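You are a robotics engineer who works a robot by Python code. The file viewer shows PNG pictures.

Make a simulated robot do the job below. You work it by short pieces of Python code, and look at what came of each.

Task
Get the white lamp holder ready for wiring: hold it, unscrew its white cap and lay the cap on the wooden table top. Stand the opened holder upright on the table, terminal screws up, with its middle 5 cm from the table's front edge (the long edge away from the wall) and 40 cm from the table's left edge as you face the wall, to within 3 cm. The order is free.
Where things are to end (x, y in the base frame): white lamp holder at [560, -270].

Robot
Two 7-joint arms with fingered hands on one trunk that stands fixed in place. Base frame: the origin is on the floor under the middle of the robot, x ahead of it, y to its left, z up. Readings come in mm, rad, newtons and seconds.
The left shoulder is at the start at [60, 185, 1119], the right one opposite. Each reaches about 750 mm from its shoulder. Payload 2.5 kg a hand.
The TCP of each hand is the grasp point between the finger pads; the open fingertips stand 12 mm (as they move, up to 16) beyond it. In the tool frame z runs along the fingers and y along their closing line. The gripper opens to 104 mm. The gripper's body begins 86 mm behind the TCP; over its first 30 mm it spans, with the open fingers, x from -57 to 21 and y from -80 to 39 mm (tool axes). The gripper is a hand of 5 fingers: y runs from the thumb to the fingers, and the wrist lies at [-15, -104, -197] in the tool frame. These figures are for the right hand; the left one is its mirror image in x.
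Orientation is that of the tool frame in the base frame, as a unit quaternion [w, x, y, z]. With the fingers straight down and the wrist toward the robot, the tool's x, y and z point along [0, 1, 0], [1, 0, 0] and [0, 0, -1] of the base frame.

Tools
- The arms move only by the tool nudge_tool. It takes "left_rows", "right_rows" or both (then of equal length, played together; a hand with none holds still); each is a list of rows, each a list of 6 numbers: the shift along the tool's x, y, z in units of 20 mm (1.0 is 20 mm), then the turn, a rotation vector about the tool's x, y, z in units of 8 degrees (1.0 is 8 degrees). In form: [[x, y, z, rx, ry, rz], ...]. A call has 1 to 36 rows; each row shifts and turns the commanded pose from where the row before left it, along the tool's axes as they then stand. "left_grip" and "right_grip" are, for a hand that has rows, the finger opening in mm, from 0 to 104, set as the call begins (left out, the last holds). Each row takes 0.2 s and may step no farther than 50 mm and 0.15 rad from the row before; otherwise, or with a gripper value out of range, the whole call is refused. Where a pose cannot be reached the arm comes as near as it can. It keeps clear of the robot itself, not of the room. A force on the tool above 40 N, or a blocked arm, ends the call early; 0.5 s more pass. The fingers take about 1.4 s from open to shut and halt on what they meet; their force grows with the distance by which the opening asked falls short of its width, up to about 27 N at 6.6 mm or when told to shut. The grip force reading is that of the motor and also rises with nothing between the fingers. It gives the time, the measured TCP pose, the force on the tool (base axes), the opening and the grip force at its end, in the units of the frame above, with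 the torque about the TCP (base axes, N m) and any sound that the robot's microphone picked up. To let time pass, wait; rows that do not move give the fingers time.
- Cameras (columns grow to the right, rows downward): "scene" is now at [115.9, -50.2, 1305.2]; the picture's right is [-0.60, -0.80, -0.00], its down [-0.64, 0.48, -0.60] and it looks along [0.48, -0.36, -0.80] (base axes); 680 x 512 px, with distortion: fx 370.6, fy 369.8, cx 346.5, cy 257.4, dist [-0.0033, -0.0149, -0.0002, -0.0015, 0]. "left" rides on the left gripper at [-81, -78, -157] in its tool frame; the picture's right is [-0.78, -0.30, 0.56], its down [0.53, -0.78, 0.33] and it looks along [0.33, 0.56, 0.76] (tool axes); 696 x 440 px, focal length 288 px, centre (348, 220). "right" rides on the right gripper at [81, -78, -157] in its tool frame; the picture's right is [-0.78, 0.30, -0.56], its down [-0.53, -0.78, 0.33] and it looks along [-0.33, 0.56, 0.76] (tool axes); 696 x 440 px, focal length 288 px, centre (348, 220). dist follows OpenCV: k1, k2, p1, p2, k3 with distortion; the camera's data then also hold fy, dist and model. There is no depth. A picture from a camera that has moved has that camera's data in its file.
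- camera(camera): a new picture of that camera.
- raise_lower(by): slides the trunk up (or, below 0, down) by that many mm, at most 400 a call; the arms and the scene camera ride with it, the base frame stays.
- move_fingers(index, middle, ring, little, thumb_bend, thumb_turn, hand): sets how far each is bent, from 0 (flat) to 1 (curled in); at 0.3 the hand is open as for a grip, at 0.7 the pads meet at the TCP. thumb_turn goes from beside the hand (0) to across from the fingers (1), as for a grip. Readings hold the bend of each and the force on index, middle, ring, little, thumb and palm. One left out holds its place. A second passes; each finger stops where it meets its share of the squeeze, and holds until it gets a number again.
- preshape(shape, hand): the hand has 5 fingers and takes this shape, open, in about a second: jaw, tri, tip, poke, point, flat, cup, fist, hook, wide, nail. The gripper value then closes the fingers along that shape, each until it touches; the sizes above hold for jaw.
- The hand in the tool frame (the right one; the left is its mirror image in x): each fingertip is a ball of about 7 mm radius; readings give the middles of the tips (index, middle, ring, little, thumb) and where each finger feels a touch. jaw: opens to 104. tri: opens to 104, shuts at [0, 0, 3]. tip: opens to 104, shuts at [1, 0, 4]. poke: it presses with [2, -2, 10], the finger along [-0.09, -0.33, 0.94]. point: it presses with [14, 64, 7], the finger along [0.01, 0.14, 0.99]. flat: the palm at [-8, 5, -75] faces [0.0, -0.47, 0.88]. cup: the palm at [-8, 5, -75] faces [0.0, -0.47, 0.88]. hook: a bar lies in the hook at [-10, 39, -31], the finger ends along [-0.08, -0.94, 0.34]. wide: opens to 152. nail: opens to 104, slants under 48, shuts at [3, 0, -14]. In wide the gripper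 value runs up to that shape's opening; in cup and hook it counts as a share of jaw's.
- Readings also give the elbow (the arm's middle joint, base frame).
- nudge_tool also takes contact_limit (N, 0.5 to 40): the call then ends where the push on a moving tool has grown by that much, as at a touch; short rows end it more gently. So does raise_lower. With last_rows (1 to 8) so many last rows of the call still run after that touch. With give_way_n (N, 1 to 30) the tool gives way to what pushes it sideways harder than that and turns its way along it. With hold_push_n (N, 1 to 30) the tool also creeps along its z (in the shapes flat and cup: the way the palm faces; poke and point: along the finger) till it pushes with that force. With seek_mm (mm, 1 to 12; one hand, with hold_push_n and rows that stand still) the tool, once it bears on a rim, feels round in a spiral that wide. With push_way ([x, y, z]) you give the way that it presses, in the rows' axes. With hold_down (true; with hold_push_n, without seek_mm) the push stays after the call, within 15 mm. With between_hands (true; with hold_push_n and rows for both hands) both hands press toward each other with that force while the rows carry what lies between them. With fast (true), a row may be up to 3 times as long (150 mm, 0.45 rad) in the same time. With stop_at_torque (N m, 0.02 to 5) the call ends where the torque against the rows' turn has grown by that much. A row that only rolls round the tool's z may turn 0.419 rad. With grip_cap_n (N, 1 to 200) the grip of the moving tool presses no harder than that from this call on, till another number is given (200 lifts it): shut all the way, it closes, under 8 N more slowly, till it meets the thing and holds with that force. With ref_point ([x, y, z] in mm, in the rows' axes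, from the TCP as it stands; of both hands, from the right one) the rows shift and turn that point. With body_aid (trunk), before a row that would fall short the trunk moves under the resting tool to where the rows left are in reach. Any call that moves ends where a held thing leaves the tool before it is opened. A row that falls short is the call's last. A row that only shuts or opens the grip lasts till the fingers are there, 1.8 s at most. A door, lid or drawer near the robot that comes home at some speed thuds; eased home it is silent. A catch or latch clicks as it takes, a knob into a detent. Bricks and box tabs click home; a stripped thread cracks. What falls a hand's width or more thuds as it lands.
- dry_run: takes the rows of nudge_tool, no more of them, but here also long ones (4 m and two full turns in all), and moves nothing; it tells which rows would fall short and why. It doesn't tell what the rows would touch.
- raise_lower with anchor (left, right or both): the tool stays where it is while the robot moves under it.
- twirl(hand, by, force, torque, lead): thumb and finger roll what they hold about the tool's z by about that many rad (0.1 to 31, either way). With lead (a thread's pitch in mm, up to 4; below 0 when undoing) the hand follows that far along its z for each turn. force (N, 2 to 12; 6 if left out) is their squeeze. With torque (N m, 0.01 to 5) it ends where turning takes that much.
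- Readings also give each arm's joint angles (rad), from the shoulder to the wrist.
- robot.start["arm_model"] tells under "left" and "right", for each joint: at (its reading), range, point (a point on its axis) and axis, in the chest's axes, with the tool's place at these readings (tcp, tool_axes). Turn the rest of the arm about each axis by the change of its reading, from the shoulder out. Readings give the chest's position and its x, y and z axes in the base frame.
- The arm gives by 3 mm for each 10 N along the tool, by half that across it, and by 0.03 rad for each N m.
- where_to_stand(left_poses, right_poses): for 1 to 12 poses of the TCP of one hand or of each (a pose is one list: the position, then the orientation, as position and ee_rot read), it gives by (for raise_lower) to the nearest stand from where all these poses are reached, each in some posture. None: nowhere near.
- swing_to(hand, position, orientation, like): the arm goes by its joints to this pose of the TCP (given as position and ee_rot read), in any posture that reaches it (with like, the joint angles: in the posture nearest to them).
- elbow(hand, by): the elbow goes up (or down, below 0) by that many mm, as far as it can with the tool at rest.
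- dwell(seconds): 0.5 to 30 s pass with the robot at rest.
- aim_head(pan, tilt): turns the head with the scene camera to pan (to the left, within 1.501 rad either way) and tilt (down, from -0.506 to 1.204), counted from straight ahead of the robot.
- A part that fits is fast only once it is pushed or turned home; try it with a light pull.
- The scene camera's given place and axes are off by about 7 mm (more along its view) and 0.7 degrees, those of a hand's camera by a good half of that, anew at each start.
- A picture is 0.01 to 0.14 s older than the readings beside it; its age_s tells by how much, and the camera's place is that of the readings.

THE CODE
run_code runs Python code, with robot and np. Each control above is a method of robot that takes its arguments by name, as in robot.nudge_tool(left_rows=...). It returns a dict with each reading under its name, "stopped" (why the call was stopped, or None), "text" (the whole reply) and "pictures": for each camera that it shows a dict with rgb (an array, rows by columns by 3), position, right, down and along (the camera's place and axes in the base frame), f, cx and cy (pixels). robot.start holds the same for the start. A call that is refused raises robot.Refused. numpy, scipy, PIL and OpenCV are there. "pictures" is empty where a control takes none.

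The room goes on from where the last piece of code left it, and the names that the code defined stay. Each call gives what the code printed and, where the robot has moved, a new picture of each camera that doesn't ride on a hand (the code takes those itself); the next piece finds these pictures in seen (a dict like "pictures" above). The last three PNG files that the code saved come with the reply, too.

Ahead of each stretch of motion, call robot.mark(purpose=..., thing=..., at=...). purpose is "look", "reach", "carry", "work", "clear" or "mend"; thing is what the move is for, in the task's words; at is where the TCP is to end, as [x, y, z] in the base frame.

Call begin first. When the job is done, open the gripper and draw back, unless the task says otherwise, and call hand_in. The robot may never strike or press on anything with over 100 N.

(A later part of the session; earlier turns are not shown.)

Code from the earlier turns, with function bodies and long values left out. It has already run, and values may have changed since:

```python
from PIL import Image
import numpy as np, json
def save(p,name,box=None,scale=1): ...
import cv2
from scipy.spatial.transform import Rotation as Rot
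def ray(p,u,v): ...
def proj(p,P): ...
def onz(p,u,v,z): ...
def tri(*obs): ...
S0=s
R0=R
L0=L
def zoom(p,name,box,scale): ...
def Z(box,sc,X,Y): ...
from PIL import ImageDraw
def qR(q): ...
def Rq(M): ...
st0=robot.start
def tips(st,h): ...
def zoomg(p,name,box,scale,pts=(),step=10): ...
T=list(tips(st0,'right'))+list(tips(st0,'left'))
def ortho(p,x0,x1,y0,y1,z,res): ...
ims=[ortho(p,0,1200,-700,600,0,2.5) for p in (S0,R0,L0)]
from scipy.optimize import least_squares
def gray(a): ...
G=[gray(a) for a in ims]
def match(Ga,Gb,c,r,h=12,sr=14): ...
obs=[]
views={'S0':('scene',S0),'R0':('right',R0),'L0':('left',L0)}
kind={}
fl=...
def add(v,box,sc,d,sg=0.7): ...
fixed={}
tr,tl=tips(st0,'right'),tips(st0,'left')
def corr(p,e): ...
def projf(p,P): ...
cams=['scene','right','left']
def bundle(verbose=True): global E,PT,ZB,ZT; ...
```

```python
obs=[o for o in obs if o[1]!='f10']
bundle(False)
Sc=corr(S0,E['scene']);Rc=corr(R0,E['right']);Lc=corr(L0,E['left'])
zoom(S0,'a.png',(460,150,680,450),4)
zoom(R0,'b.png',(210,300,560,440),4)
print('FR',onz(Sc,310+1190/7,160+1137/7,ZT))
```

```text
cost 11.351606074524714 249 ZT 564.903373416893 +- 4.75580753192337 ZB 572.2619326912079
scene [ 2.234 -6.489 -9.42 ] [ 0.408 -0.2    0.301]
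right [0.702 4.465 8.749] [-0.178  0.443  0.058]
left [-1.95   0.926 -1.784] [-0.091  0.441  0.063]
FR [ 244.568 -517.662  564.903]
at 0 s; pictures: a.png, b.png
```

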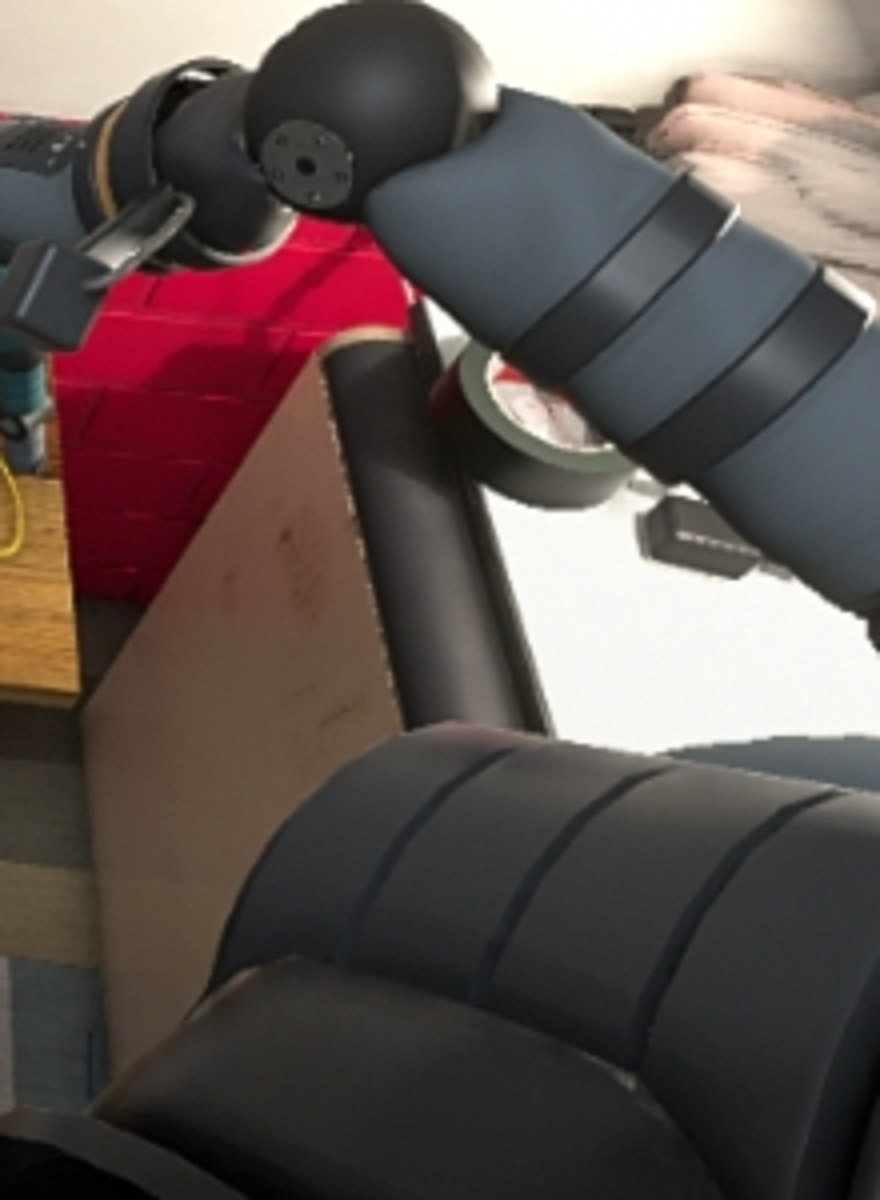

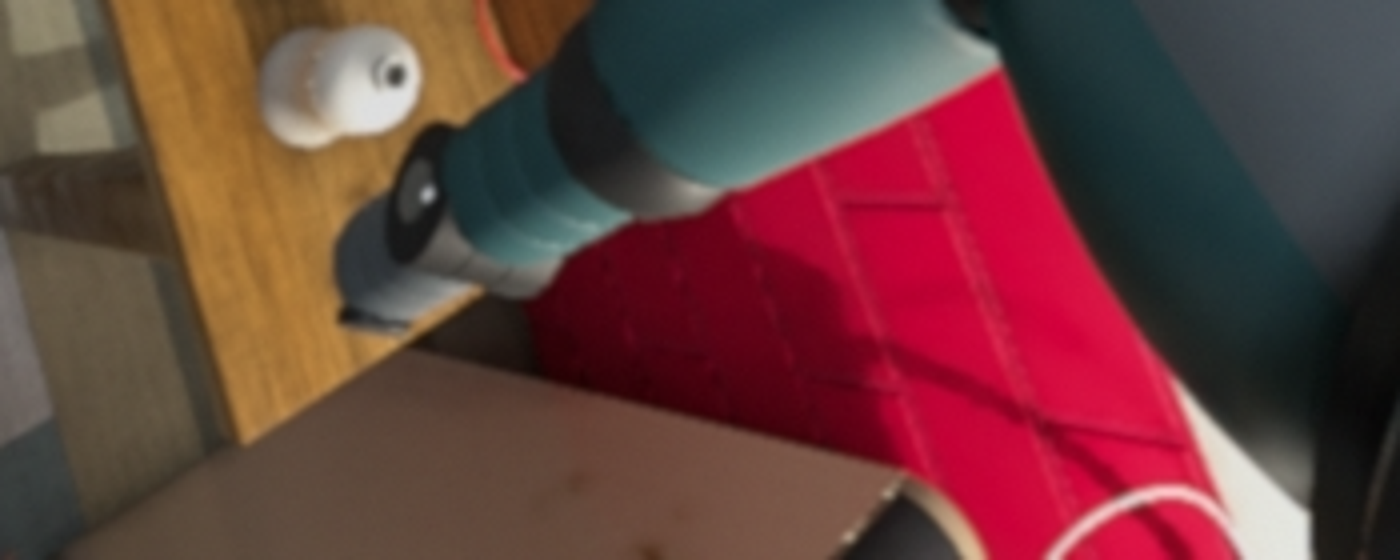

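```python
c,e=tri((Sc,*Z((460,150),4,318,355)),(Rc,*Z((210,300),4,901,473)));print('top far corner',c,e)
print('stain',tri((Sc,*Z((460,150),4,287,538)),(Rc,*Z((210,300),4,650,552))))
print('foot far',onz(Sc,*Z((460,150),4,86,712),0),'foot near',onz(Sc,*Z((460,150),4,110,1080),0))
for X,Y in [(402,728),(350,470),(527,730),(552,735),(410,340),(500,560)]:
    print(X,Y,onz(Sc,*Z((460,150),4,X,Y),c[2]))
FL=PT['FL'];BL=PT['BL'];FR=onz(Sc,310+1190/7,160+1137/7,ZT)
ea=(FR-FL)/np.linalg.norm(FR-FL);eb=np.array([-ea[1],ea[0],0])
print(ea,eb,np.linalg.norm(FR-FL))
TF=lambda P:np.array([(np.array(P)-FL)@ea,(np.array(P)-FL)@eb,P[2]])
print('target',TF([560,-270,0]),'holder',TF(PT['hole']),'corner',TF(c),'shoulderR',TF([60,-185,0]),'shoulderL',TF([60,185,0]),'elbowR',TF(st0['right_elbow']))
print(TF(onz(Sc,*Z((460,150),4,402,728),c[2])),TF(onz(Sc,*Z((460,150),4,86,712),0)),TF(onz(Sc,*Z((460,150),4,110,1080),0)))
```

```text
top far corner [ 323.324 -870.285  529.247] [0.5, 0.5]
stain (array([ 256.502, -797.068,  445.262]), [0.6, 0.6])
foot far [ 322.879 -853.89     0.   ] foot near [  84.083 -608.574    0.   ]
402 728 [ 121.382 -669.527  529.247]
350 470 [ 250.527 -803.132  529.247]
527 730 [  76.375 -726.435  529.247]
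552 735 [  65.725 -735.174  529.247]
410 340 [ 292.359 -932.821  529.247]
500 560 [ 151.679 -818.902  529.247]
[-0.705 -0.709  0.   ] [ 0.709 -0.705  0.   ] 792.6410859264691
target [394.595  48.993   0.   ] holder [696.489  65.171 625.866] corner [987.115 304.507 529.247] shoulderR [ 686.928 -365.453    0.   ] shoulderL [ 424.595 -626.377    0.   ] elbowR [ 916.059 -256.469 1021.9  ]
[987.185  19.755 529.247] [975.796 292.631   0.   ] [970.263 -49.674   0.   ]
at 0 s; pictures: none, as the robot has not moved
```

```python
AM=robot.start['arm_model']
def fk(h,q,chest):
    m=AM[h];Rm=np.eye(3);t=np.zeros(3);pts=[]
    for i in range(7):
        p=np.array(m['point'][i]);a=np.array(m['axis'][i]);a=a/np.linalg.norm(a)
        pts.append(Rm@p+t)
        Ri=Rot.from_rotvec(a*(q[i]-m['at'][i])).as_matrix()
        t=Rm@(p-Ri@p)+t;Rm=Rm@Ri
    tcp=Rm@np.array(m['tcp'])+t;A=Rm@np.array(m['tool_axes']).T
    return tcp+chest,A,np.array(pts)+chest
def ik(h,P,M,chest,q0,w=0.02):
    rg=np.array(AM[h]['range']);q0=np.clip(q0,rg[:,0]+.03,rg[:,1]-.03)
    def r(q):
        p,A,_=fk(h,q,chest)
        return np.concatenate([(p-P)/5,Rot.from_matrix(A@M.T).as_rotvec()*50,w*(q-q0)])
    so=least_squares(r,q0,bounds=(rg[:,0]+.02,rg[:,1]-.02))
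    return so.x,np.linalg.norm(so.fun[:3])*5,np.linalg.norm(so.fun[3:6])/50
def Mdown(psi):
    c,s_=np.cos(np.radians(psi)),np.sin(np.radians(psi))
    return np.array([[-s_,c,0],[c,s_,0],[0,0,-1]]).T
def Mleft(az,al):
    a,t=np.radians(az),np.radians(al)
    z=np.array([np.cos(a)*np.cos(t),np.sin(a)*np.cos(t),-np.sin(t)]);y=np.array([-np.sin(a),np.cos(a),0])
    return np.stack([np.cross(y,z),y,z],1)
ch0=np.array(st0['chest position'])
for dz in (-250,-300,-350,-400):
    ch=ch0+[0,0,dz]
    for az,al in [(-70,20),(-70,30),(-70,40),(-55,30),(-85,30),(-45,30)]:
        q,e1,e2=ik('left',np.array([560,-270,585]),Mleft(az,al),ch,np.array([1.2,0,0,.5,0,0,0]))
        print(dz,az,al,q.round(2),round(e1,1),round(e2,3),fk('left',q,ch)[2][3].round())
for az,al in [(-70,30),(-55,30)]:
    print(robot.where_to_stand(left_poses=[[560,-270,585]+Rq(Mleft(az,al))],right_poses=[[560,-270,612]+Rq(Mdown(p)) for p in (30,60)]+[[358,-495,612]+Rq(Mdown(0))])['text'])
```

```text
-250 -70 20 [ 0.82 -0.38 -1.17  0.61 -0.74 -0.4   2.83] 0.0 0.0 [245.  67. 709.]
-250 -70 30 [ 0.91 -0.38 -1.24  0.67 -0.27 -0.55  2.4 ] 0.0 0.0 [257.  66. 724.]
-250 -70 40 [ 1.11 -0.38 -1.57  0.69  0.19 -0.69  2.34] 5.2 0.008 [279.  65. 762.]
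-250 -55 30 [ 1.   -0.38 -1.57  0.77 -0.17 -0.9   2.78] 17.9 0.039 [266.  65. 739.]
-250 -85 30 [ 0.88 -0.38 -0.88  0.57  0.4  -0.28  1.3 ] 0.0 0.0 [257.  69. 723.]
-250 -45 30 [ 0.99 -0.38 -1.57  0.84 -0.18 -1.07  2.84] 34.4 0.09 [264.  65. 736.]
-300 -70 20 [ 0.72 -0.38 -0.87  0.88 -0.48 -0.48  2.2 ] 0.0 0.0 [233.  70. 644.]
-300 -70 30 [ 0.84 -0.38 -0.96  0.88 -0.23 -0.68  2.03] 0.0 0.0 [250.  68. 664.]
-300 -70 40 [ 1.08 -0.38 -1.25  0.8   0.11 -0.84  2.08] 0.0 0.0 [278.  66. 709.]
-300 -55 30 [ 1.12 -0.38 -1.57  0.86 -0.03 -1.    2.71] 9.6 0.024 [280.  65. 714.]
-300 -85 30 [ 0.83 -0.38 -0.7   0.81  0.29 -0.51  1.23] 0.0 0.0 [252.  72. 664.]
-300 -45 30 [ 1.11 -0.38 -1.57  0.92 -0.05 -1.16  2.79] 27.2 0.077 [279.  65. 711.]
-350 -70 20 [ 0.75 -0.38 -0.82  1.03 -0.31 -0.62  2.01] 0.0 0.0 [238.  70. 599.]
-350 -70 30 [ 0.89 -0.38 -0.91  1.01 -0.14 -0.82  1.92] 0.0 0.0 [258.  69. 624.]
-350 -70 40 [ 1.11 -0.38 -1.12  0.91  0.13 -0.96  1.95] 0.0 0.0 [283.  67. 669.]
-350 -55 30 [ 1.26 -0.38 -1.57  0.94  0.13 -1.08  2.67] 4.8 0.013 [292.  65. 695.]
-350 -85 30 [ 0.87 -0.38 -0.67  0.95  0.27 -0.68  1.27] 0.0 0.0 [259.  72. 623.]
-350 -45 30 [ 1.25 -0.38 -1.57  0.99  0.09 -1.24  2.76] 23.0 0.069 [291.  65. 692.]
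-400 -70 20 [ 0.83 -0.38 -0.81  1.13 -0.2  -0.76  1.94] 0.0 0.0 [251.  70. 564.]
-400 -70 30 [ 0.99 -0.38 -0.9   1.08 -0.04 -0.95  1.89] 0.0 0.0 [272.  69. 595.]
-400 -70 40 [ 1.22 -0.38 -1.09  0.95  0.23 -1.06  1.91] 0.0 0.0 [293.  67. 644.]
-400 -55 30 [ 1.41 -0.38 -1.57  0.98  0.28 -1.14  2.65] 2.4 0.007 [301.  65. 681.]
-400 -85 30 [ 0.96 -0.38 -0.66  1.02  0.29 -0.81  1.31] 0.0 0.0 [271.  72. 590.]
-400 -45 30 [ 1.4  -0.38 -1.57  1.04  0.25 -1.29  2.74] 20.8 0.065 [300.  65. 678.]
by: None
by: None
at 0 s; pictures: scene
```

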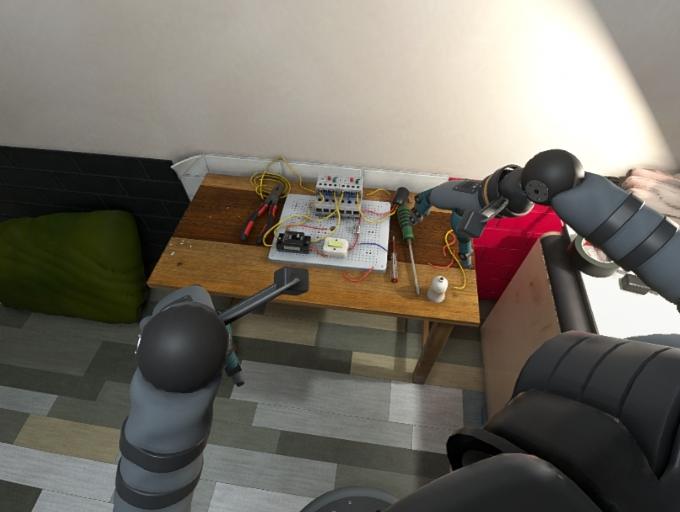

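```python
for P in ([560,-270,585],[548,-258,585]):
  for al in (15,30,45):
    print(P,al,[(az,robot.where_to_stand(left_poses=[P+Rq(Mleft(az,al))])['by']) for az in (-60,-70,-80,-90,-100,-110)])
for p in (-60,-30,0,30,45,60,75):
    print(p,robot.where_to_stand(right_poses=[[560,-270,612]+Rq(Mdown(p))])['by'],robot.where_to_stand(right_poses=[[358,-495,612]+Rq(Mdown(p))])['by'])
```

```text
[560, -270, 585] 15 [(-60, None), (-70, -500.0), (-80, -500.0), (-90, -500.0), (-100, -500.0), (-110, None)]
[560, -270, 585] 30 [(-60, -400.0), (-70, -400.0), (-80, -400.0), (-90, -400.0), (-100, None), (-110, None)]
[560, -270, 585] 45 [(-60, None), (-70, None), (-80, None), (-90, -400.0), (-100, None), (-110, None)]
[548, -258, 585] 15 [(-60, None), (-70, -500.0), (-80, -500.0), (-90, -500.0), (-100, -500.0), (-110, None)]
[548, -258, 585] 30 [(-60, -400.0), (-70, -400.0), (-80, -400.0), (-90, -400.0), (-100, -400.0), (-110, None)]
[548, -258, 585] 45 [(-60, None), (-70, -400.0), (-80, -400.0), (-90, -400.0), (-100, -400.0), (-110, None)]
-60 -300.0 -100.0
-30 -200.0 -100.0
0 -200.0 -200.0
30 -300.0 -300.0
45 -300.0 -300.0
60 -300.0 -300.0
75 None None
at 0 s; pictures: scene
```

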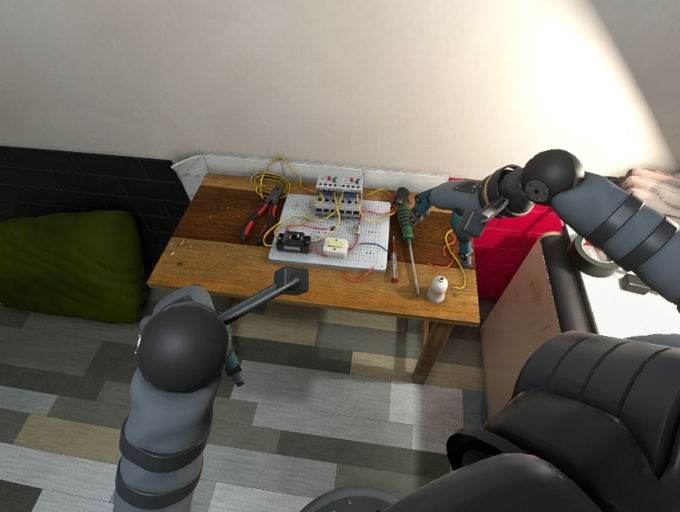

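```python
for az,al in [(-80,30),(-90,30),(-80,25),(-90,20)]:
  for p in (15,30,45,55):
    print(az,al,p,robot.where_to_stand(left_poses=[[560,-270,585]+Rq(Mleft(az,al))],right_poses=[[560,-270,612]+Rq(Mdown(p)),[560,-270,660]+Rq(Mdown(p)),[358,-495,612]+Rq(Mdown(0)),[358,-495,700]+Rq(Mdown(0))])['by'])
qr=np.array(st0['right_joint angles'])
for dz in (-300,-400):
    ch=ch0+[0,0,dz];q=qr
    for P,p in [([336,-408,847],0),([358,-495,700],0),([358,-495,612],0),([358,-495,612],-30),([358,-495,612],30),([560,-270,612],0),([560,-270,612],30),([560,-270,612],45),([560,-270,612],60),([560,-270,612],75)]:
        q,e1,e2=ik('right',np.array(P),Mdown(p),ch,q)
        print(dz,P,p,q.round(2),round(e1,1),round(e2,3),fk('right',q,ch)[2][3].round())
```

```text
-80 30 15 -400.0
-80 30 30 -400.0
-80 30 45 -400.0
-80 30 55 -300.0
-90 30 15 -400.0
-90 30 30 -400.0
-90 30 45 -400.0
-90 30 55 None
-80 25 15 -400.0
-80 25 30 -400.0
-80 25 45 -400.0
-80 25 55 -300.0
-90 20 15 -400.0
-90 20 30 -400.0
-90 20 45 -400.0
-90 20 55 None
-300 [336, -408, 847] 0 [-0.36  1.6   1.27  1.74  1.64 -1.83  0.21] 0.0 0.0 [  76. -455.  844.]
-300 [358, -495, 700] 0 [-0.5   1.3   1.07  1.65  1.45 -1.49 -0.16] 0.0 0.0 [  42. -450.  766.]
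-300 [358, -495, 612] 0 [-0.54  1.14  0.9   1.69  1.37 -1.28 -0.22] 0.0 0.0 [  21. -438.  730.]
-300 [358, -495, 612] -30 [-0.51  1.12  0.84  1.91  0.96 -1.37  0.49] 0.0 0.0 [  21. -435.  722.]
-300 [358, -495, 612] 30 [-0.12  1.18  0.63  1.37  1.58 -1.55 -0.88] 0.0 0.0 [  65. -440.  726.]
-300 [560, -270, 612] 0 [ 0.78  0.45 -0.13  1.53  0.47 -1.61  0.1 ] 0.0 0.0 [ 247. -302.  662.]
-300 [560, -270, 612] 30 [ 0.87  0.49 -0.08  1.3   0.8  -1.6  -0.48] 0.0 0.0 [ 257. -311.  682.]
-300 [560, -270, 612] 45 [ 0.97  0.49 -0.1   1.11  0.92 -1.65 -0.79] 0.0 0.0 [ 269. -311.  701.]
-300 [560, -270, 612] 60 [ 1.11  0.47 -0.14  0.85  0.98 -1.71 -1.11] 0.0 0.0 [ 286. -306.  729.]
-300 [560, -270, 612] 75 [ 1.34  0.42 -0.21  0.4   0.96 -1.74 -1.5 ] 0.0 0.0 [ 307. -292.  783.]
-400 [336, -408, 847] 0 [-0.26  1.93  1.25  1.34  1.73 -1.92  0.12] 0.0 0.0 [  95. -431.  828.]
-400 [358, -495, 700] 0 [-0.37  1.54  1.13  1.46  1.54 -1.68 -0.14] 0.0 0.0 [  72. -456.  726.]
-400 [358, -495, 612] 0 [-0.44  1.31  1.05  1.64  1.45 -1.53 -0.15] 0.0 0.0 [  48. -451.  669.]
-400 [358, -495, 612] -30 [-0.46  1.31  1.03  1.85  1.14 -1.6   0.48] 0.0 0.0 [  47. -451.  668.]
-400 [358, -495, 612] 30 [-0.39  1.46  0.89  1.31  1.82 -1.58 -0.79] 0.0 0.0 [  67. -456.  703.]
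-400 [560, -270, 612] 0 [-0.95  2.27  0.94  1.47  1.64 -0.93  0.58] 0.0 0.0 [ 219. -381.  820.]
-400 [560, -270, 612] 30 [-1.13  2.23  1.18  1.23  2.01 -1.   -0.29] 0.0 0.0 [ 227. -387.  790.]
-400 [560, -270, 612] 45 [-1.13  2.32  1.09  1.03  2.32 -1.1  -0.74] 0.0 0.0 [ 242. -372.  795.]
-400 [560, -270, 612] 60 [-1.13  2.47  0.87  0.75  2.7  -1.28 -1.18] 0.0 0.0 [ 267. -340.  803.]
-400 [560, -270, 612] 75 [-1.13  2.54  0.76  0.66  2.84 -1.42 -1.46] 11.7 0.044 [ 275. -326.  805.]
at 0 s; pictures: scene
```

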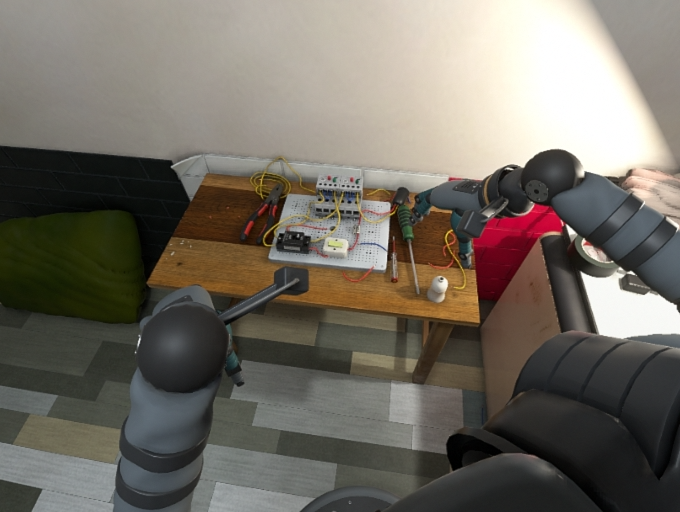

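```python
robot.mark(purpose='reach',thing='white lamp holder',at=[358,-495,612])
st=robot.raise_lower(by=-340,anchor='right')
print(st['stopped'])
st=robot.preshape(shape='tip',hand='right')
print(st['text'])
R1=robot.camera(camera='right')['pictures']['right'];L1=robot.camera(camera='left')['pictures']['left'];S1=robot.camera(camera='scene')['pictures']['scene']
st1=st
save(R1,'a.png',None,2);save(S1,'b.png',None,2)
```

```text
None
clock: 6.6
left_position: [380.4, -35.5, 526.6]
left_ee_rot: [-0.001, 0.707, 0.707, 0.0]
left_contact_force: [-0.3, 0.1, 0.5]
left_wrist_torque: [0.0, 0.02, 0.01]
left_opening: 103.5
left_gripper_force: 0.1
left_shape: jaw
left_bend: [0.3, 0.3, 0.3, 0.3, 0.3, 0.97]
left_finger forces: [0.1, 0.1, 0.0, 0.0, 0.1, 0.0]
left_fingertips: [[-4.9, 57.9, 3.5], [11.4, 59.0, 4.3], [27.8, 60.3, 0.6], [43.5, 57.0, -19.0], [0.1, -59.3, 3.1]]
left_joint angles: [0.435, -0.113, -0.833, 2.075, -0.255, -2.002, 0.705]
left_elbow: [184.9, 137.5, 547.2]
right_position: [336.4, -407.7, 847.6]
right_ee_rot: [0.0, 0.707, 0.707, -0.001]
right_contact_force: [0.0, -0.1, 0.7]
right_wrist_torque: [-0.01, 0.01, 0.01]
right_opening: 102.9
right_gripper_force: 0.1
right_shape: tip
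right_bend: [0.31, 0.92, 0.93, 0.92, 0.3, 0.97]
right_finger forces: [0.0, 0.1, 0.0, 0.0, 0.0, 0.0]
right_fingertips: [[0.7, 58.2, 2.7], [-9.3, -3.4, -46.1], [-24.4, -7.5, -52.1], [-35.8, -9.2, -55.9], [0.2, -59.0, 2.1]]
right_joint angles: [-0.524, 1.721, 1.517, 1.609, 1.646, -1.911, 0.197]
right_elbow: [93.8, -450.8, 833.8]
trunk travel left (down, up): [-334.0, 516.0]
chest position: [0.8, -2.4, 782.3]
chest axes: [[1.0, 0.0, -0.0024], [0.0, 1.0, 0.0024], [0.0024, -0.0024, 1.0]]
head pan, tilt: [-0.641, 0.927]
at 7 s; pictures: scene, a.png, b.png
```

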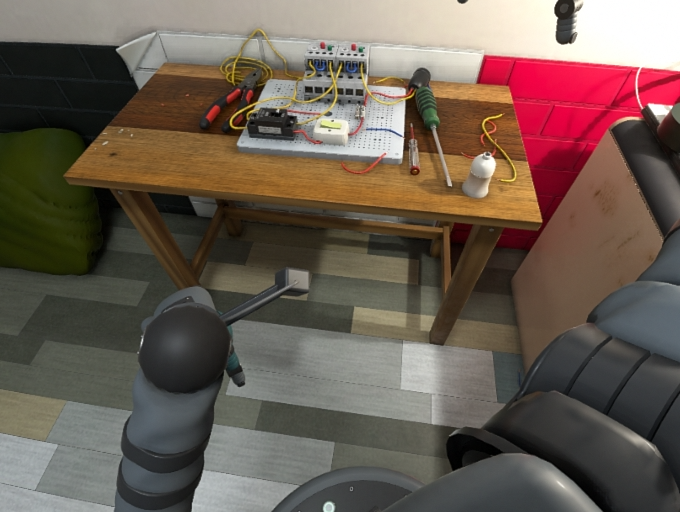

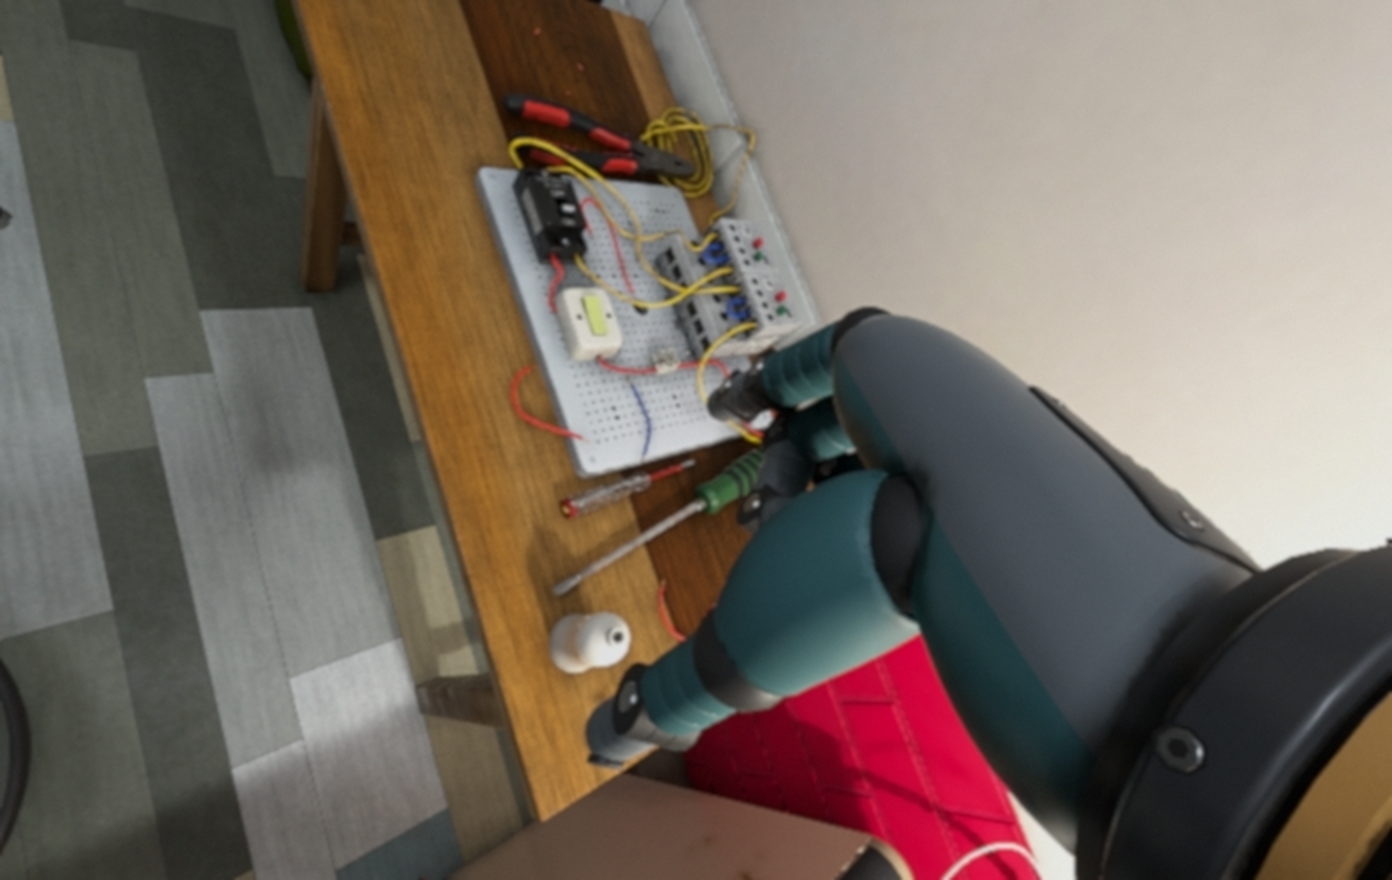

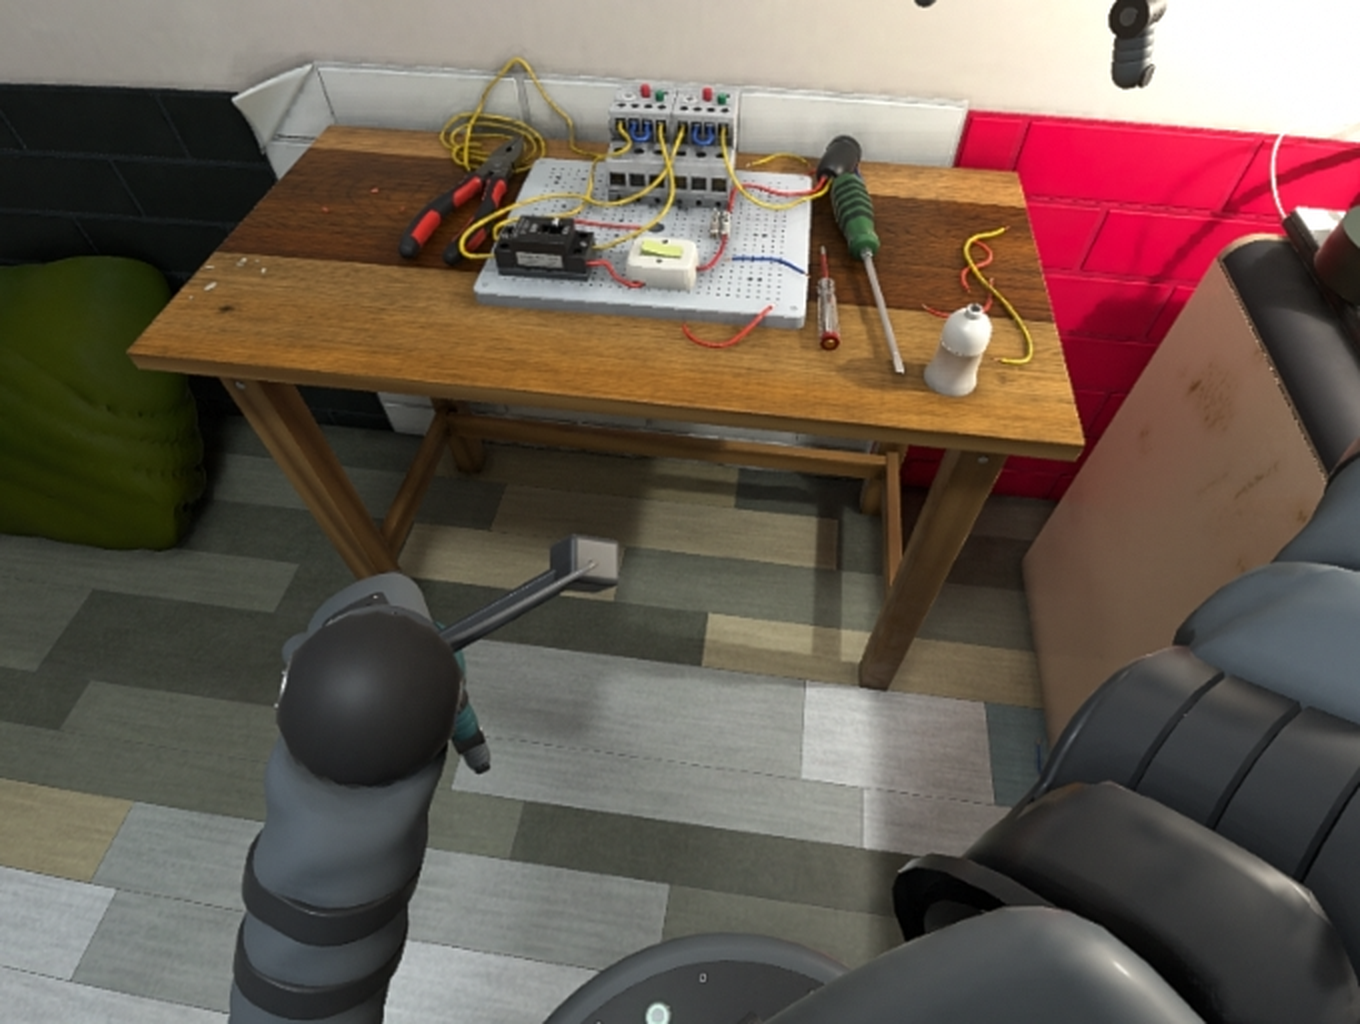

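```python
zoom(S1,'a.png',(445,140,525,210),14)
zoom(S1,'b.png',(55,50,305,195),5)
zoom(S1,'c.png',(300,0,600,235),4.5)
```

```text
at 7 s; pictures: a.png, b.png, c.png
```

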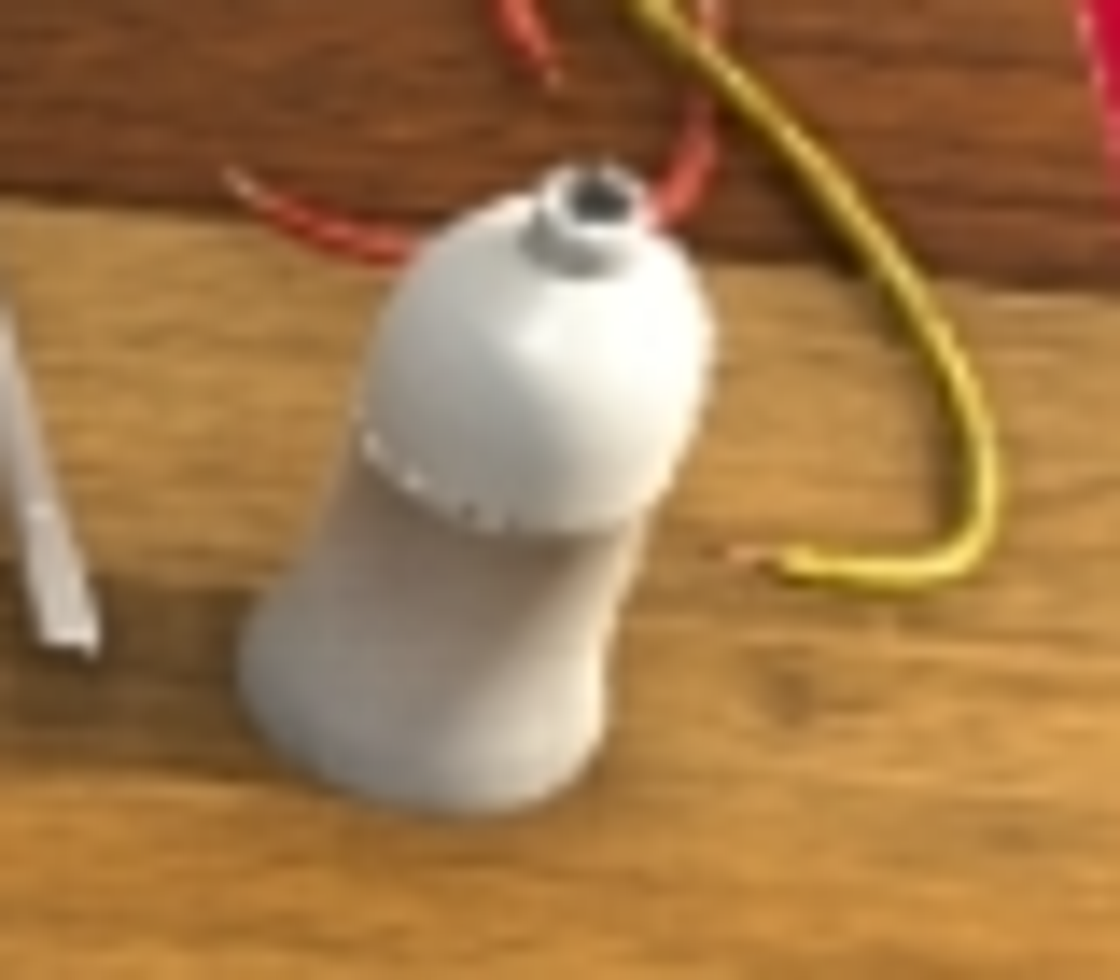

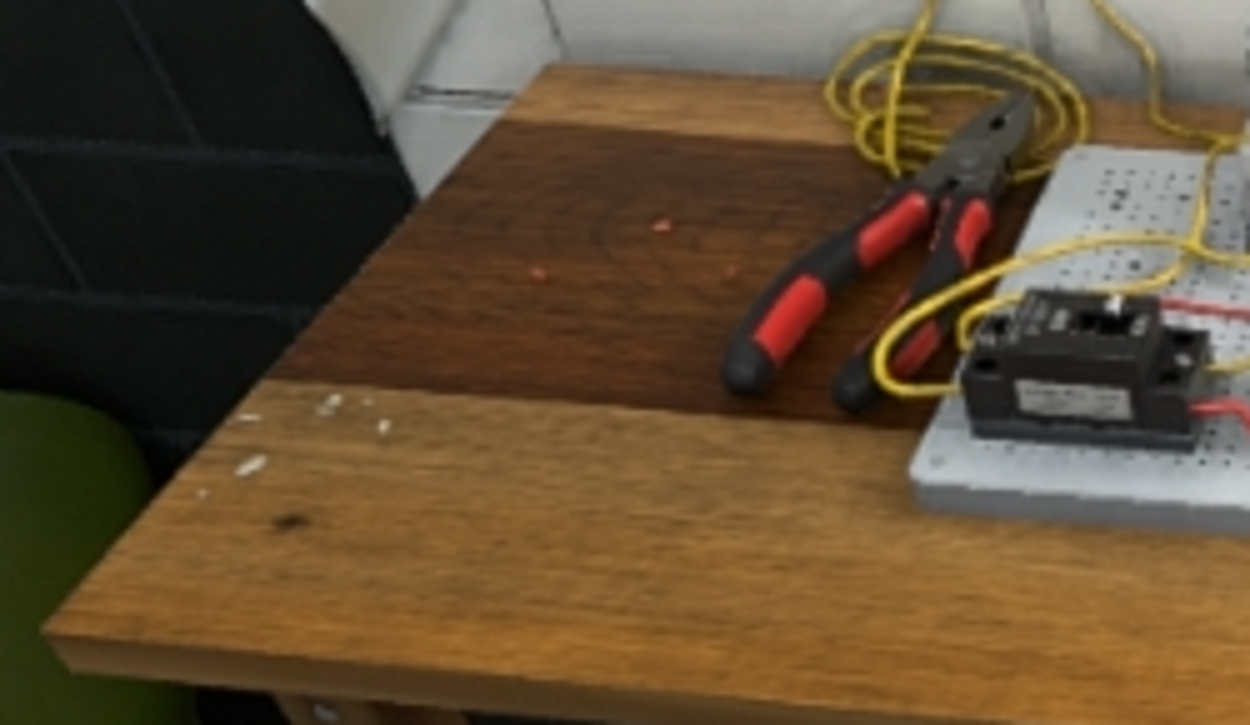

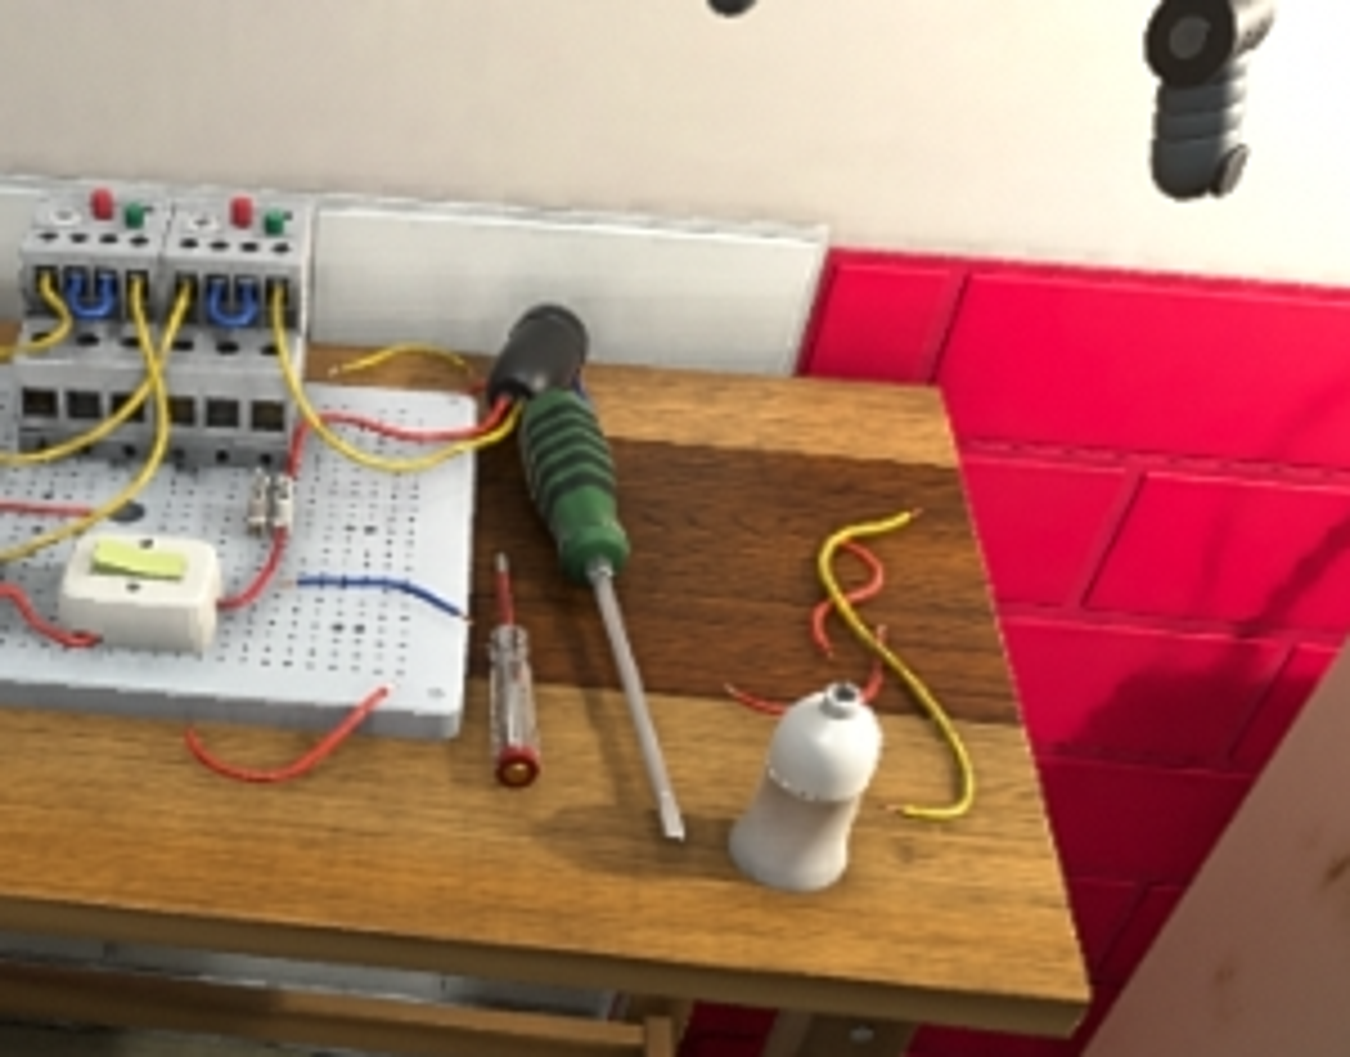

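```python
views['S1']=('scene',S1)
add('S1',(55,50),5,dict(FL=(42,631),BL=(548,63),sp1=(661,227),sp2=(539,274),sp3=(732,271),knot=(290,522),w1=(250,466),w2=(384,427),w3=(326,412),dF=(262,379),dB=(500,120),bFL=(937,461)))
add('S1',(300,0),4.5,dict(sw1=(146,543),sw2=(133,586),h1=(351,528),h2=(370,529),h3=(338,627),h4=(359,629),bFR=(436,693),rb1=(102,203),rb2=(241,211),sd=(674,836),FR=(1090,999),dFR=(1023,725)))
add('S1',(445,140),14,dict(hole=(598,197),knot2=(790,690)))
add('S0',(400,255),12,dict(FR=(962,815),knot2=(652,477),dFR=(905,178)))
add('R0',(210,300),4,dict(FR=(243,447)))
for n in ('FR','knot2','dFR'): kind[n]='table'
fixed['rth1']=tips(st1,'right')[4]
add('S1',(300,0),4.5,dict(rth1=(1192,160)),2)
bundle()
```

```text
cost 15.853947557224197 320 ZT 560.9637269997859 +- 2.640235392983931 ZB 573.8911324658321
scene [  0.278  -9.244 -11.572] [0.223 0.003 0.18 ]
right [1.09  3.076 7.276] [-0.502  0.419 -0.002]
left [-2.623  0.593 -3.113] [-0.237  0.634  0.115]
BL [1092.994 -243.26   560.928]
FL [803.916  44.418 560.872]
FR [ 242.953 -521.23   560.93 ]
bFL [ 682.545 -239.751  573.927]
bFR [ 490.128 -439.32   573.944]
dB [1054.277 -204.875  560.931]
dF [909.539 -59.622 560.969]
dFR [ 348.034 -624.992  560.92 ]
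h1 [ 596.765 -485.04   573.851]
h2 [ 590.949 -491.238  573.879]
h3 [ 545.963 -436.139  573.88 ]
h4 [ 539.637 -442.04   573.867]
hole [ 355.408 -493.698  631.715]
knot [811.414 -41.913 560.926]
knot2 [ 328.871 -529.398  560.922]
rb1 [ 760.033 -474.218  653.048]
rb2 [ 719.466 -519.597  651.976]
sd [ 381.219 -459.973  567.601]
sp1 [ 919.023 -227.937  560.952]
sp2 [ 914.863 -172.638  561.099]
sp3 [ 868.159 -237.34   561.144]
sw1 [ 611.139 -388.599  596.389]
sw2 [ 589.945 -367.184  596.903]
w1 [854.479 -40.102 560.956]
w2 [847.862 -87.608 560.963]
w3 [870.766 -72.953 560.987]
at 7 s; pictures: none, as the robot has not moved
```

```python
def C(p,cam): return corr(p,E[cam])
def overlay(p,name,box,scale,circles=(),pts=(),ret=False):
    im=Image.fromarray(p['rgb']).crop(box); im=im.resize((int(im.width*scale),int(im.height*scale)),Image.BICUBIC)
    d=ImageDraw.Draw(im)
    for c,r,col in circles:
        for a in np.linspace(0,2*np.pi,48,endpoint=False):
            u,v=projf(p,np.array(c,float)+[r*np.cos(a),r*np.sin(a),0]);x,y=(u-box[0])*scale,(v-box[1])*scale
            d.ellipse([x-1,y-1,x+1,y+1],fill=col)
    for P in pts:
        u,v=projf(p,np.array(P,float)); x,y=(u-box[0])*scale,(v-box[1])*scale
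        d.ellipse([x-3,y-3,x+3,y+3],outline=(255,0,255))
    if name: im.save(name)
    if ret: return im
S1c=C(S1,'scene')
H=PT['hole'].copy()
def rz(p,u,v,H):
    # for a point on a surface of revolution: list of (z,r)
    return [(z,round(float(np.linalg.norm((onz(p,u,v,z)-H)[:2])),1)) for z in range(555,635,5)]
def sil(p,u,v,H):
    o,d=ray(p,u,v);t=-((o-H)[:2]@d[:2])/(d[:2]@d[:2]);P=o+t*d
    return round(P[2]-ZT,1),round(float(np.linalg.norm((P-H)[:2])),1)
for X,Y in [(238,660),(300,570),(335,500),(355,420),(380,320),(607,700),(610,640),(645,520),(680,460),(715,340),(540,195),(650,215)]:
    print((X,Y),sil(S1c,*Z((445,140),14,X,Y),H))
print(rz(S1c,*Z((445,140),14,420,812),H))
print(rz(S1c,*Z((445,140),14,510,532),H))
prof=[(0,20.5,'red'),(20,17,'green'),(42,18.5,'blue'),(55,17,'cyan'),(66,6,'red'),(71,6,'blue')]
circ=lambda H,z0:[([H[0],H[1],z0+z],r,c) for z,r,c in prof]
overlay(S1c,'a.png',(445,140,525,210),12,circ(H,ZT))
overlay(C(R1,'right'),'b.png',(265,295,325,345),14,circ(H,ZT))
```

```text
(238, 660) (np.float64(-2.9), 20.3)
(300, 570) (np.float64(12.3), 16.7)
(335, 500) (np.float64(23.2), 15.5)
(355, 420) (np.float64(34.7), 16.2)
(380, 320) (np.float64(48.6), 17.1)
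(607, 700) (np.float64(6.7), 20.9)
(610, 640) (np.float64(14.9), 18.7)
(645, 520) (np.float64(32.3), 17.4)
(680, 460) (np.float64(41.3), 18.5)
(715, 340) (np.float64(57.5), 17.3)
(540, 195) (np.float64(69.0), 5.3)
(650, 215) (np.float64(70.1), 6.2)
[(555, 15.0), (560, 20.4), (565, 26.0), (570, 31.6), (575, 37.2), (580, 42.9), (585, 48.6), (590, 54.3), (595, 60.0), (600, 65.7), (605, 71.4), (610, 77.1), (615, 82.9), (620, 88.6), (625, 94.3), (630, 100.0)]
[(555, 39.8), (560, 33.5), (565, 27.2), (570, 21.0), (575, 14.8), (580, 8.8), (585, 4.4), (590, 6.4), (595, 12.0), (600, 18.1), (605, 24.3), (610, 30.6), (615, 36.9), (620, 43.2), (625, 49.5), (630, 55.9)]
at 7 s; pictures: a.png, b.png
```

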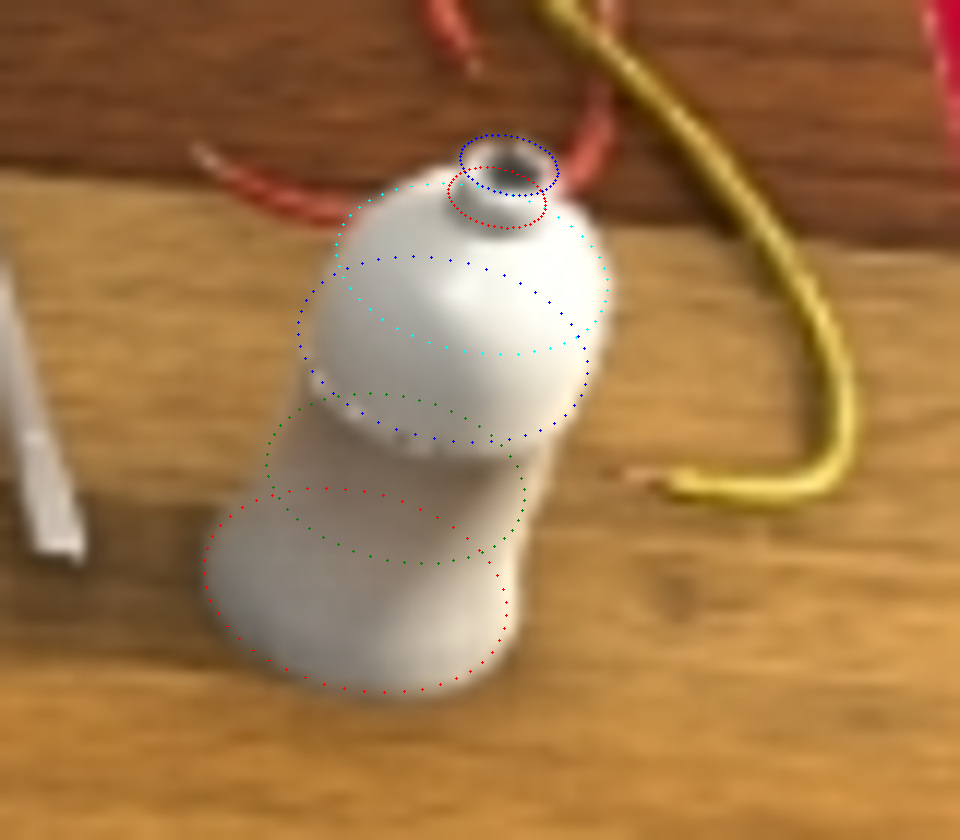

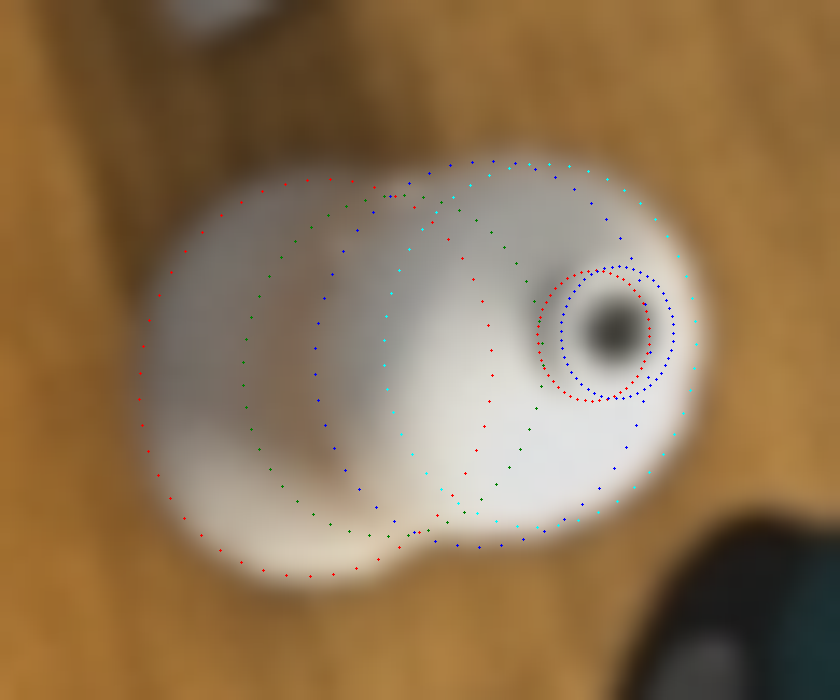

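```python
from scipy.spatial.transform import Slerp
from scipy.interpolate import CubicSpline, PchipInterpolator
cmd={h:(np.array(st[h+'_position'],float),qR(st[h+'_ee_rot'])) for h in ('left','right')}
def rows_from(P0,M0,poses):
    rows=[]
    for P,M in poses:
        rows.append(list(M0.T@(np.array(P)-P0)/20)+list(np.degrees(Rot.from_matrix(M0.T@M).as_rotvec())/8))
        P0,M0=np.array(P,float),M
    return [[float(x) for x in r] for r in rows]
def path(P0,M0,way,n=None,vmax=32,wmax=0.115):
    Ps=np.array([P0]+[w[0] for w in way],float);Ms=Rot.from_matrix([M0]+[w[1] for w in way])
    seg=[max(np.linalg.norm(Ps[i+1]-Ps[i])/vmax,(Ms[i].inv()*Ms[i+1]).magnitude()/wmax,1e-3) for i in range(len(way))]
    T=np.concatenate([[0],np.cumsum(seg)])
    if n is None: n=max(2,int(np.ceil(T[-1]*1.25)))
    u=np.linspace(0,1,n+1)[1:];u=0.6*u+0.4*(3*u*u-2*u**3);t=np.clip(u*T[-1],0,T[-1])
    pp=PchipInterpolator(T,Ps)(t);mm=Slerp(T,Ms)(t).as_matrix()
    return list(zip(pp,mm))
def dry(h,way,**k):
    ps=path(*cmd[h],way,**k);r=robot.dry_run(**{h+'_rows':rows_from(*cmd[h],ps)});return r
for az,al in [(-80,30),(-90,30),(-90,35),(-100,30),(-100,35),(-110,35)]:
    M=Mleft(az,al);G_=np.array([560,-270,586.])
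    print(az,al,dry('left',[(G_-M[:,2]*90,M),(G_,M)])['text'])
for p in (45,55,65,72):
    print(p,dry('right',[([355,-494,616],Mdown(0)),([480,-360,670],Mdown(20)),([560,-270,616],Mdown(30)),([560,-270,616],Mdown(p))],n=30)['text'])
```

```text
-80 30 every row is in reach
left fingertips at the last pose, as now bent (base frame): [[617.0, -265.0, 591.0], [617.0, -257.0, 575.0], [616.0, -245.0, 563.0], [609.0, -222.0, 559.0], [501.0, -281.0, 586.0]]
-90 30 every row is in reach
left fingertips at the last pose, as now bent (base frame): [[617.0, -275.0, 591.0], [618.0, -267.0, 576.0], [619.0, -255.0, 563.0], [616.0, -231.0, 559.0], [500.0, -271.0, 586.0]]
-90 35 every row is in reach
left fingertips at the last pose, as now bent (base frame): [[617.0, -275.0, 590.0], [618.0, -266.0, 576.0], [619.0, -253.0, 564.0], [616.0, -229.0, 563.0], [500.0, -271.0, 586.0]]
-100 30 every row is in reach
left fingertips at the last pose, as now bent (base frame): [[615.0, -285.0, 591.0], [618.0, -278.0, 576.0], [621.0, -266.0, 563.0], [622.0, -242.0, 559.0], [501.0, -261.0, 586.0]]
-100 35 every row is in reach
left fingertips at the last pose, as now bent (base frame): [[615.0, -285.0, 590.0], [618.0, -277.0, 576.0], [621.0, -264.0, 564.0], [623.0, -240.0, 563.0], [501.0, -261.0, 586.0]]
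-110 35 left hand would fall short: row 13 (row 13: the arm would meet the robot's body; short by 23.0 mm and 0.0 rad; no clear posture reaches the last pose from here; it does with the tool turned by [-0.105, -0.279, 0.436] rad about the base axes; with body_aid the robot looks for a place from which the rows are in reach)
left fingertips at the last pose, as now bent (base frame): [[611.0, -295.0, 590.0], [616.0, -287.0, 576.0], [621.0, -275.0, 564.0], [626.0, -251.0, 563.0], [503.0, -251.0, 586.0]]
45 every row is in reach
right fingertips at the last pose, as now bent (base frame): [[600.0, -227.0, 614.0], [563.0, -278.0, 663.0], [572.0, -292.0, 669.0], [578.0, -301.0, 673.0], [518.0, -311.0, 615.0]]
55 every row is in reach
right fingertips at the last pose, as now bent (base frame): [[591.0, -221.0, 614.0], [564.0, -277.0, 663.0], [575.0, -289.0, 669.0], [583.0, -297.0, 673.0], [525.0, -317.0, 615.0]]
65 every row is in reach
right fingertips at the last pose, as now bent (base frame): [[582.0, -216.0, 614.0], [565.0, -277.0, 663.0], [579.0, -286.0, 669.0], [588.0, -293.0, 673.0], [534.0, -323.0, 615.0]]
72 every row is in reach
right fingertips at the last pose, as now bent (base frame): [[576.0, -214.0, 614.0], [566.0, -276.0, 663.0], [581.0, -283.0, 669.0], [590.0, -289.0, 673.0], [541.0, -325.0, 614.0]]
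at 7 s; pictures: scene
```

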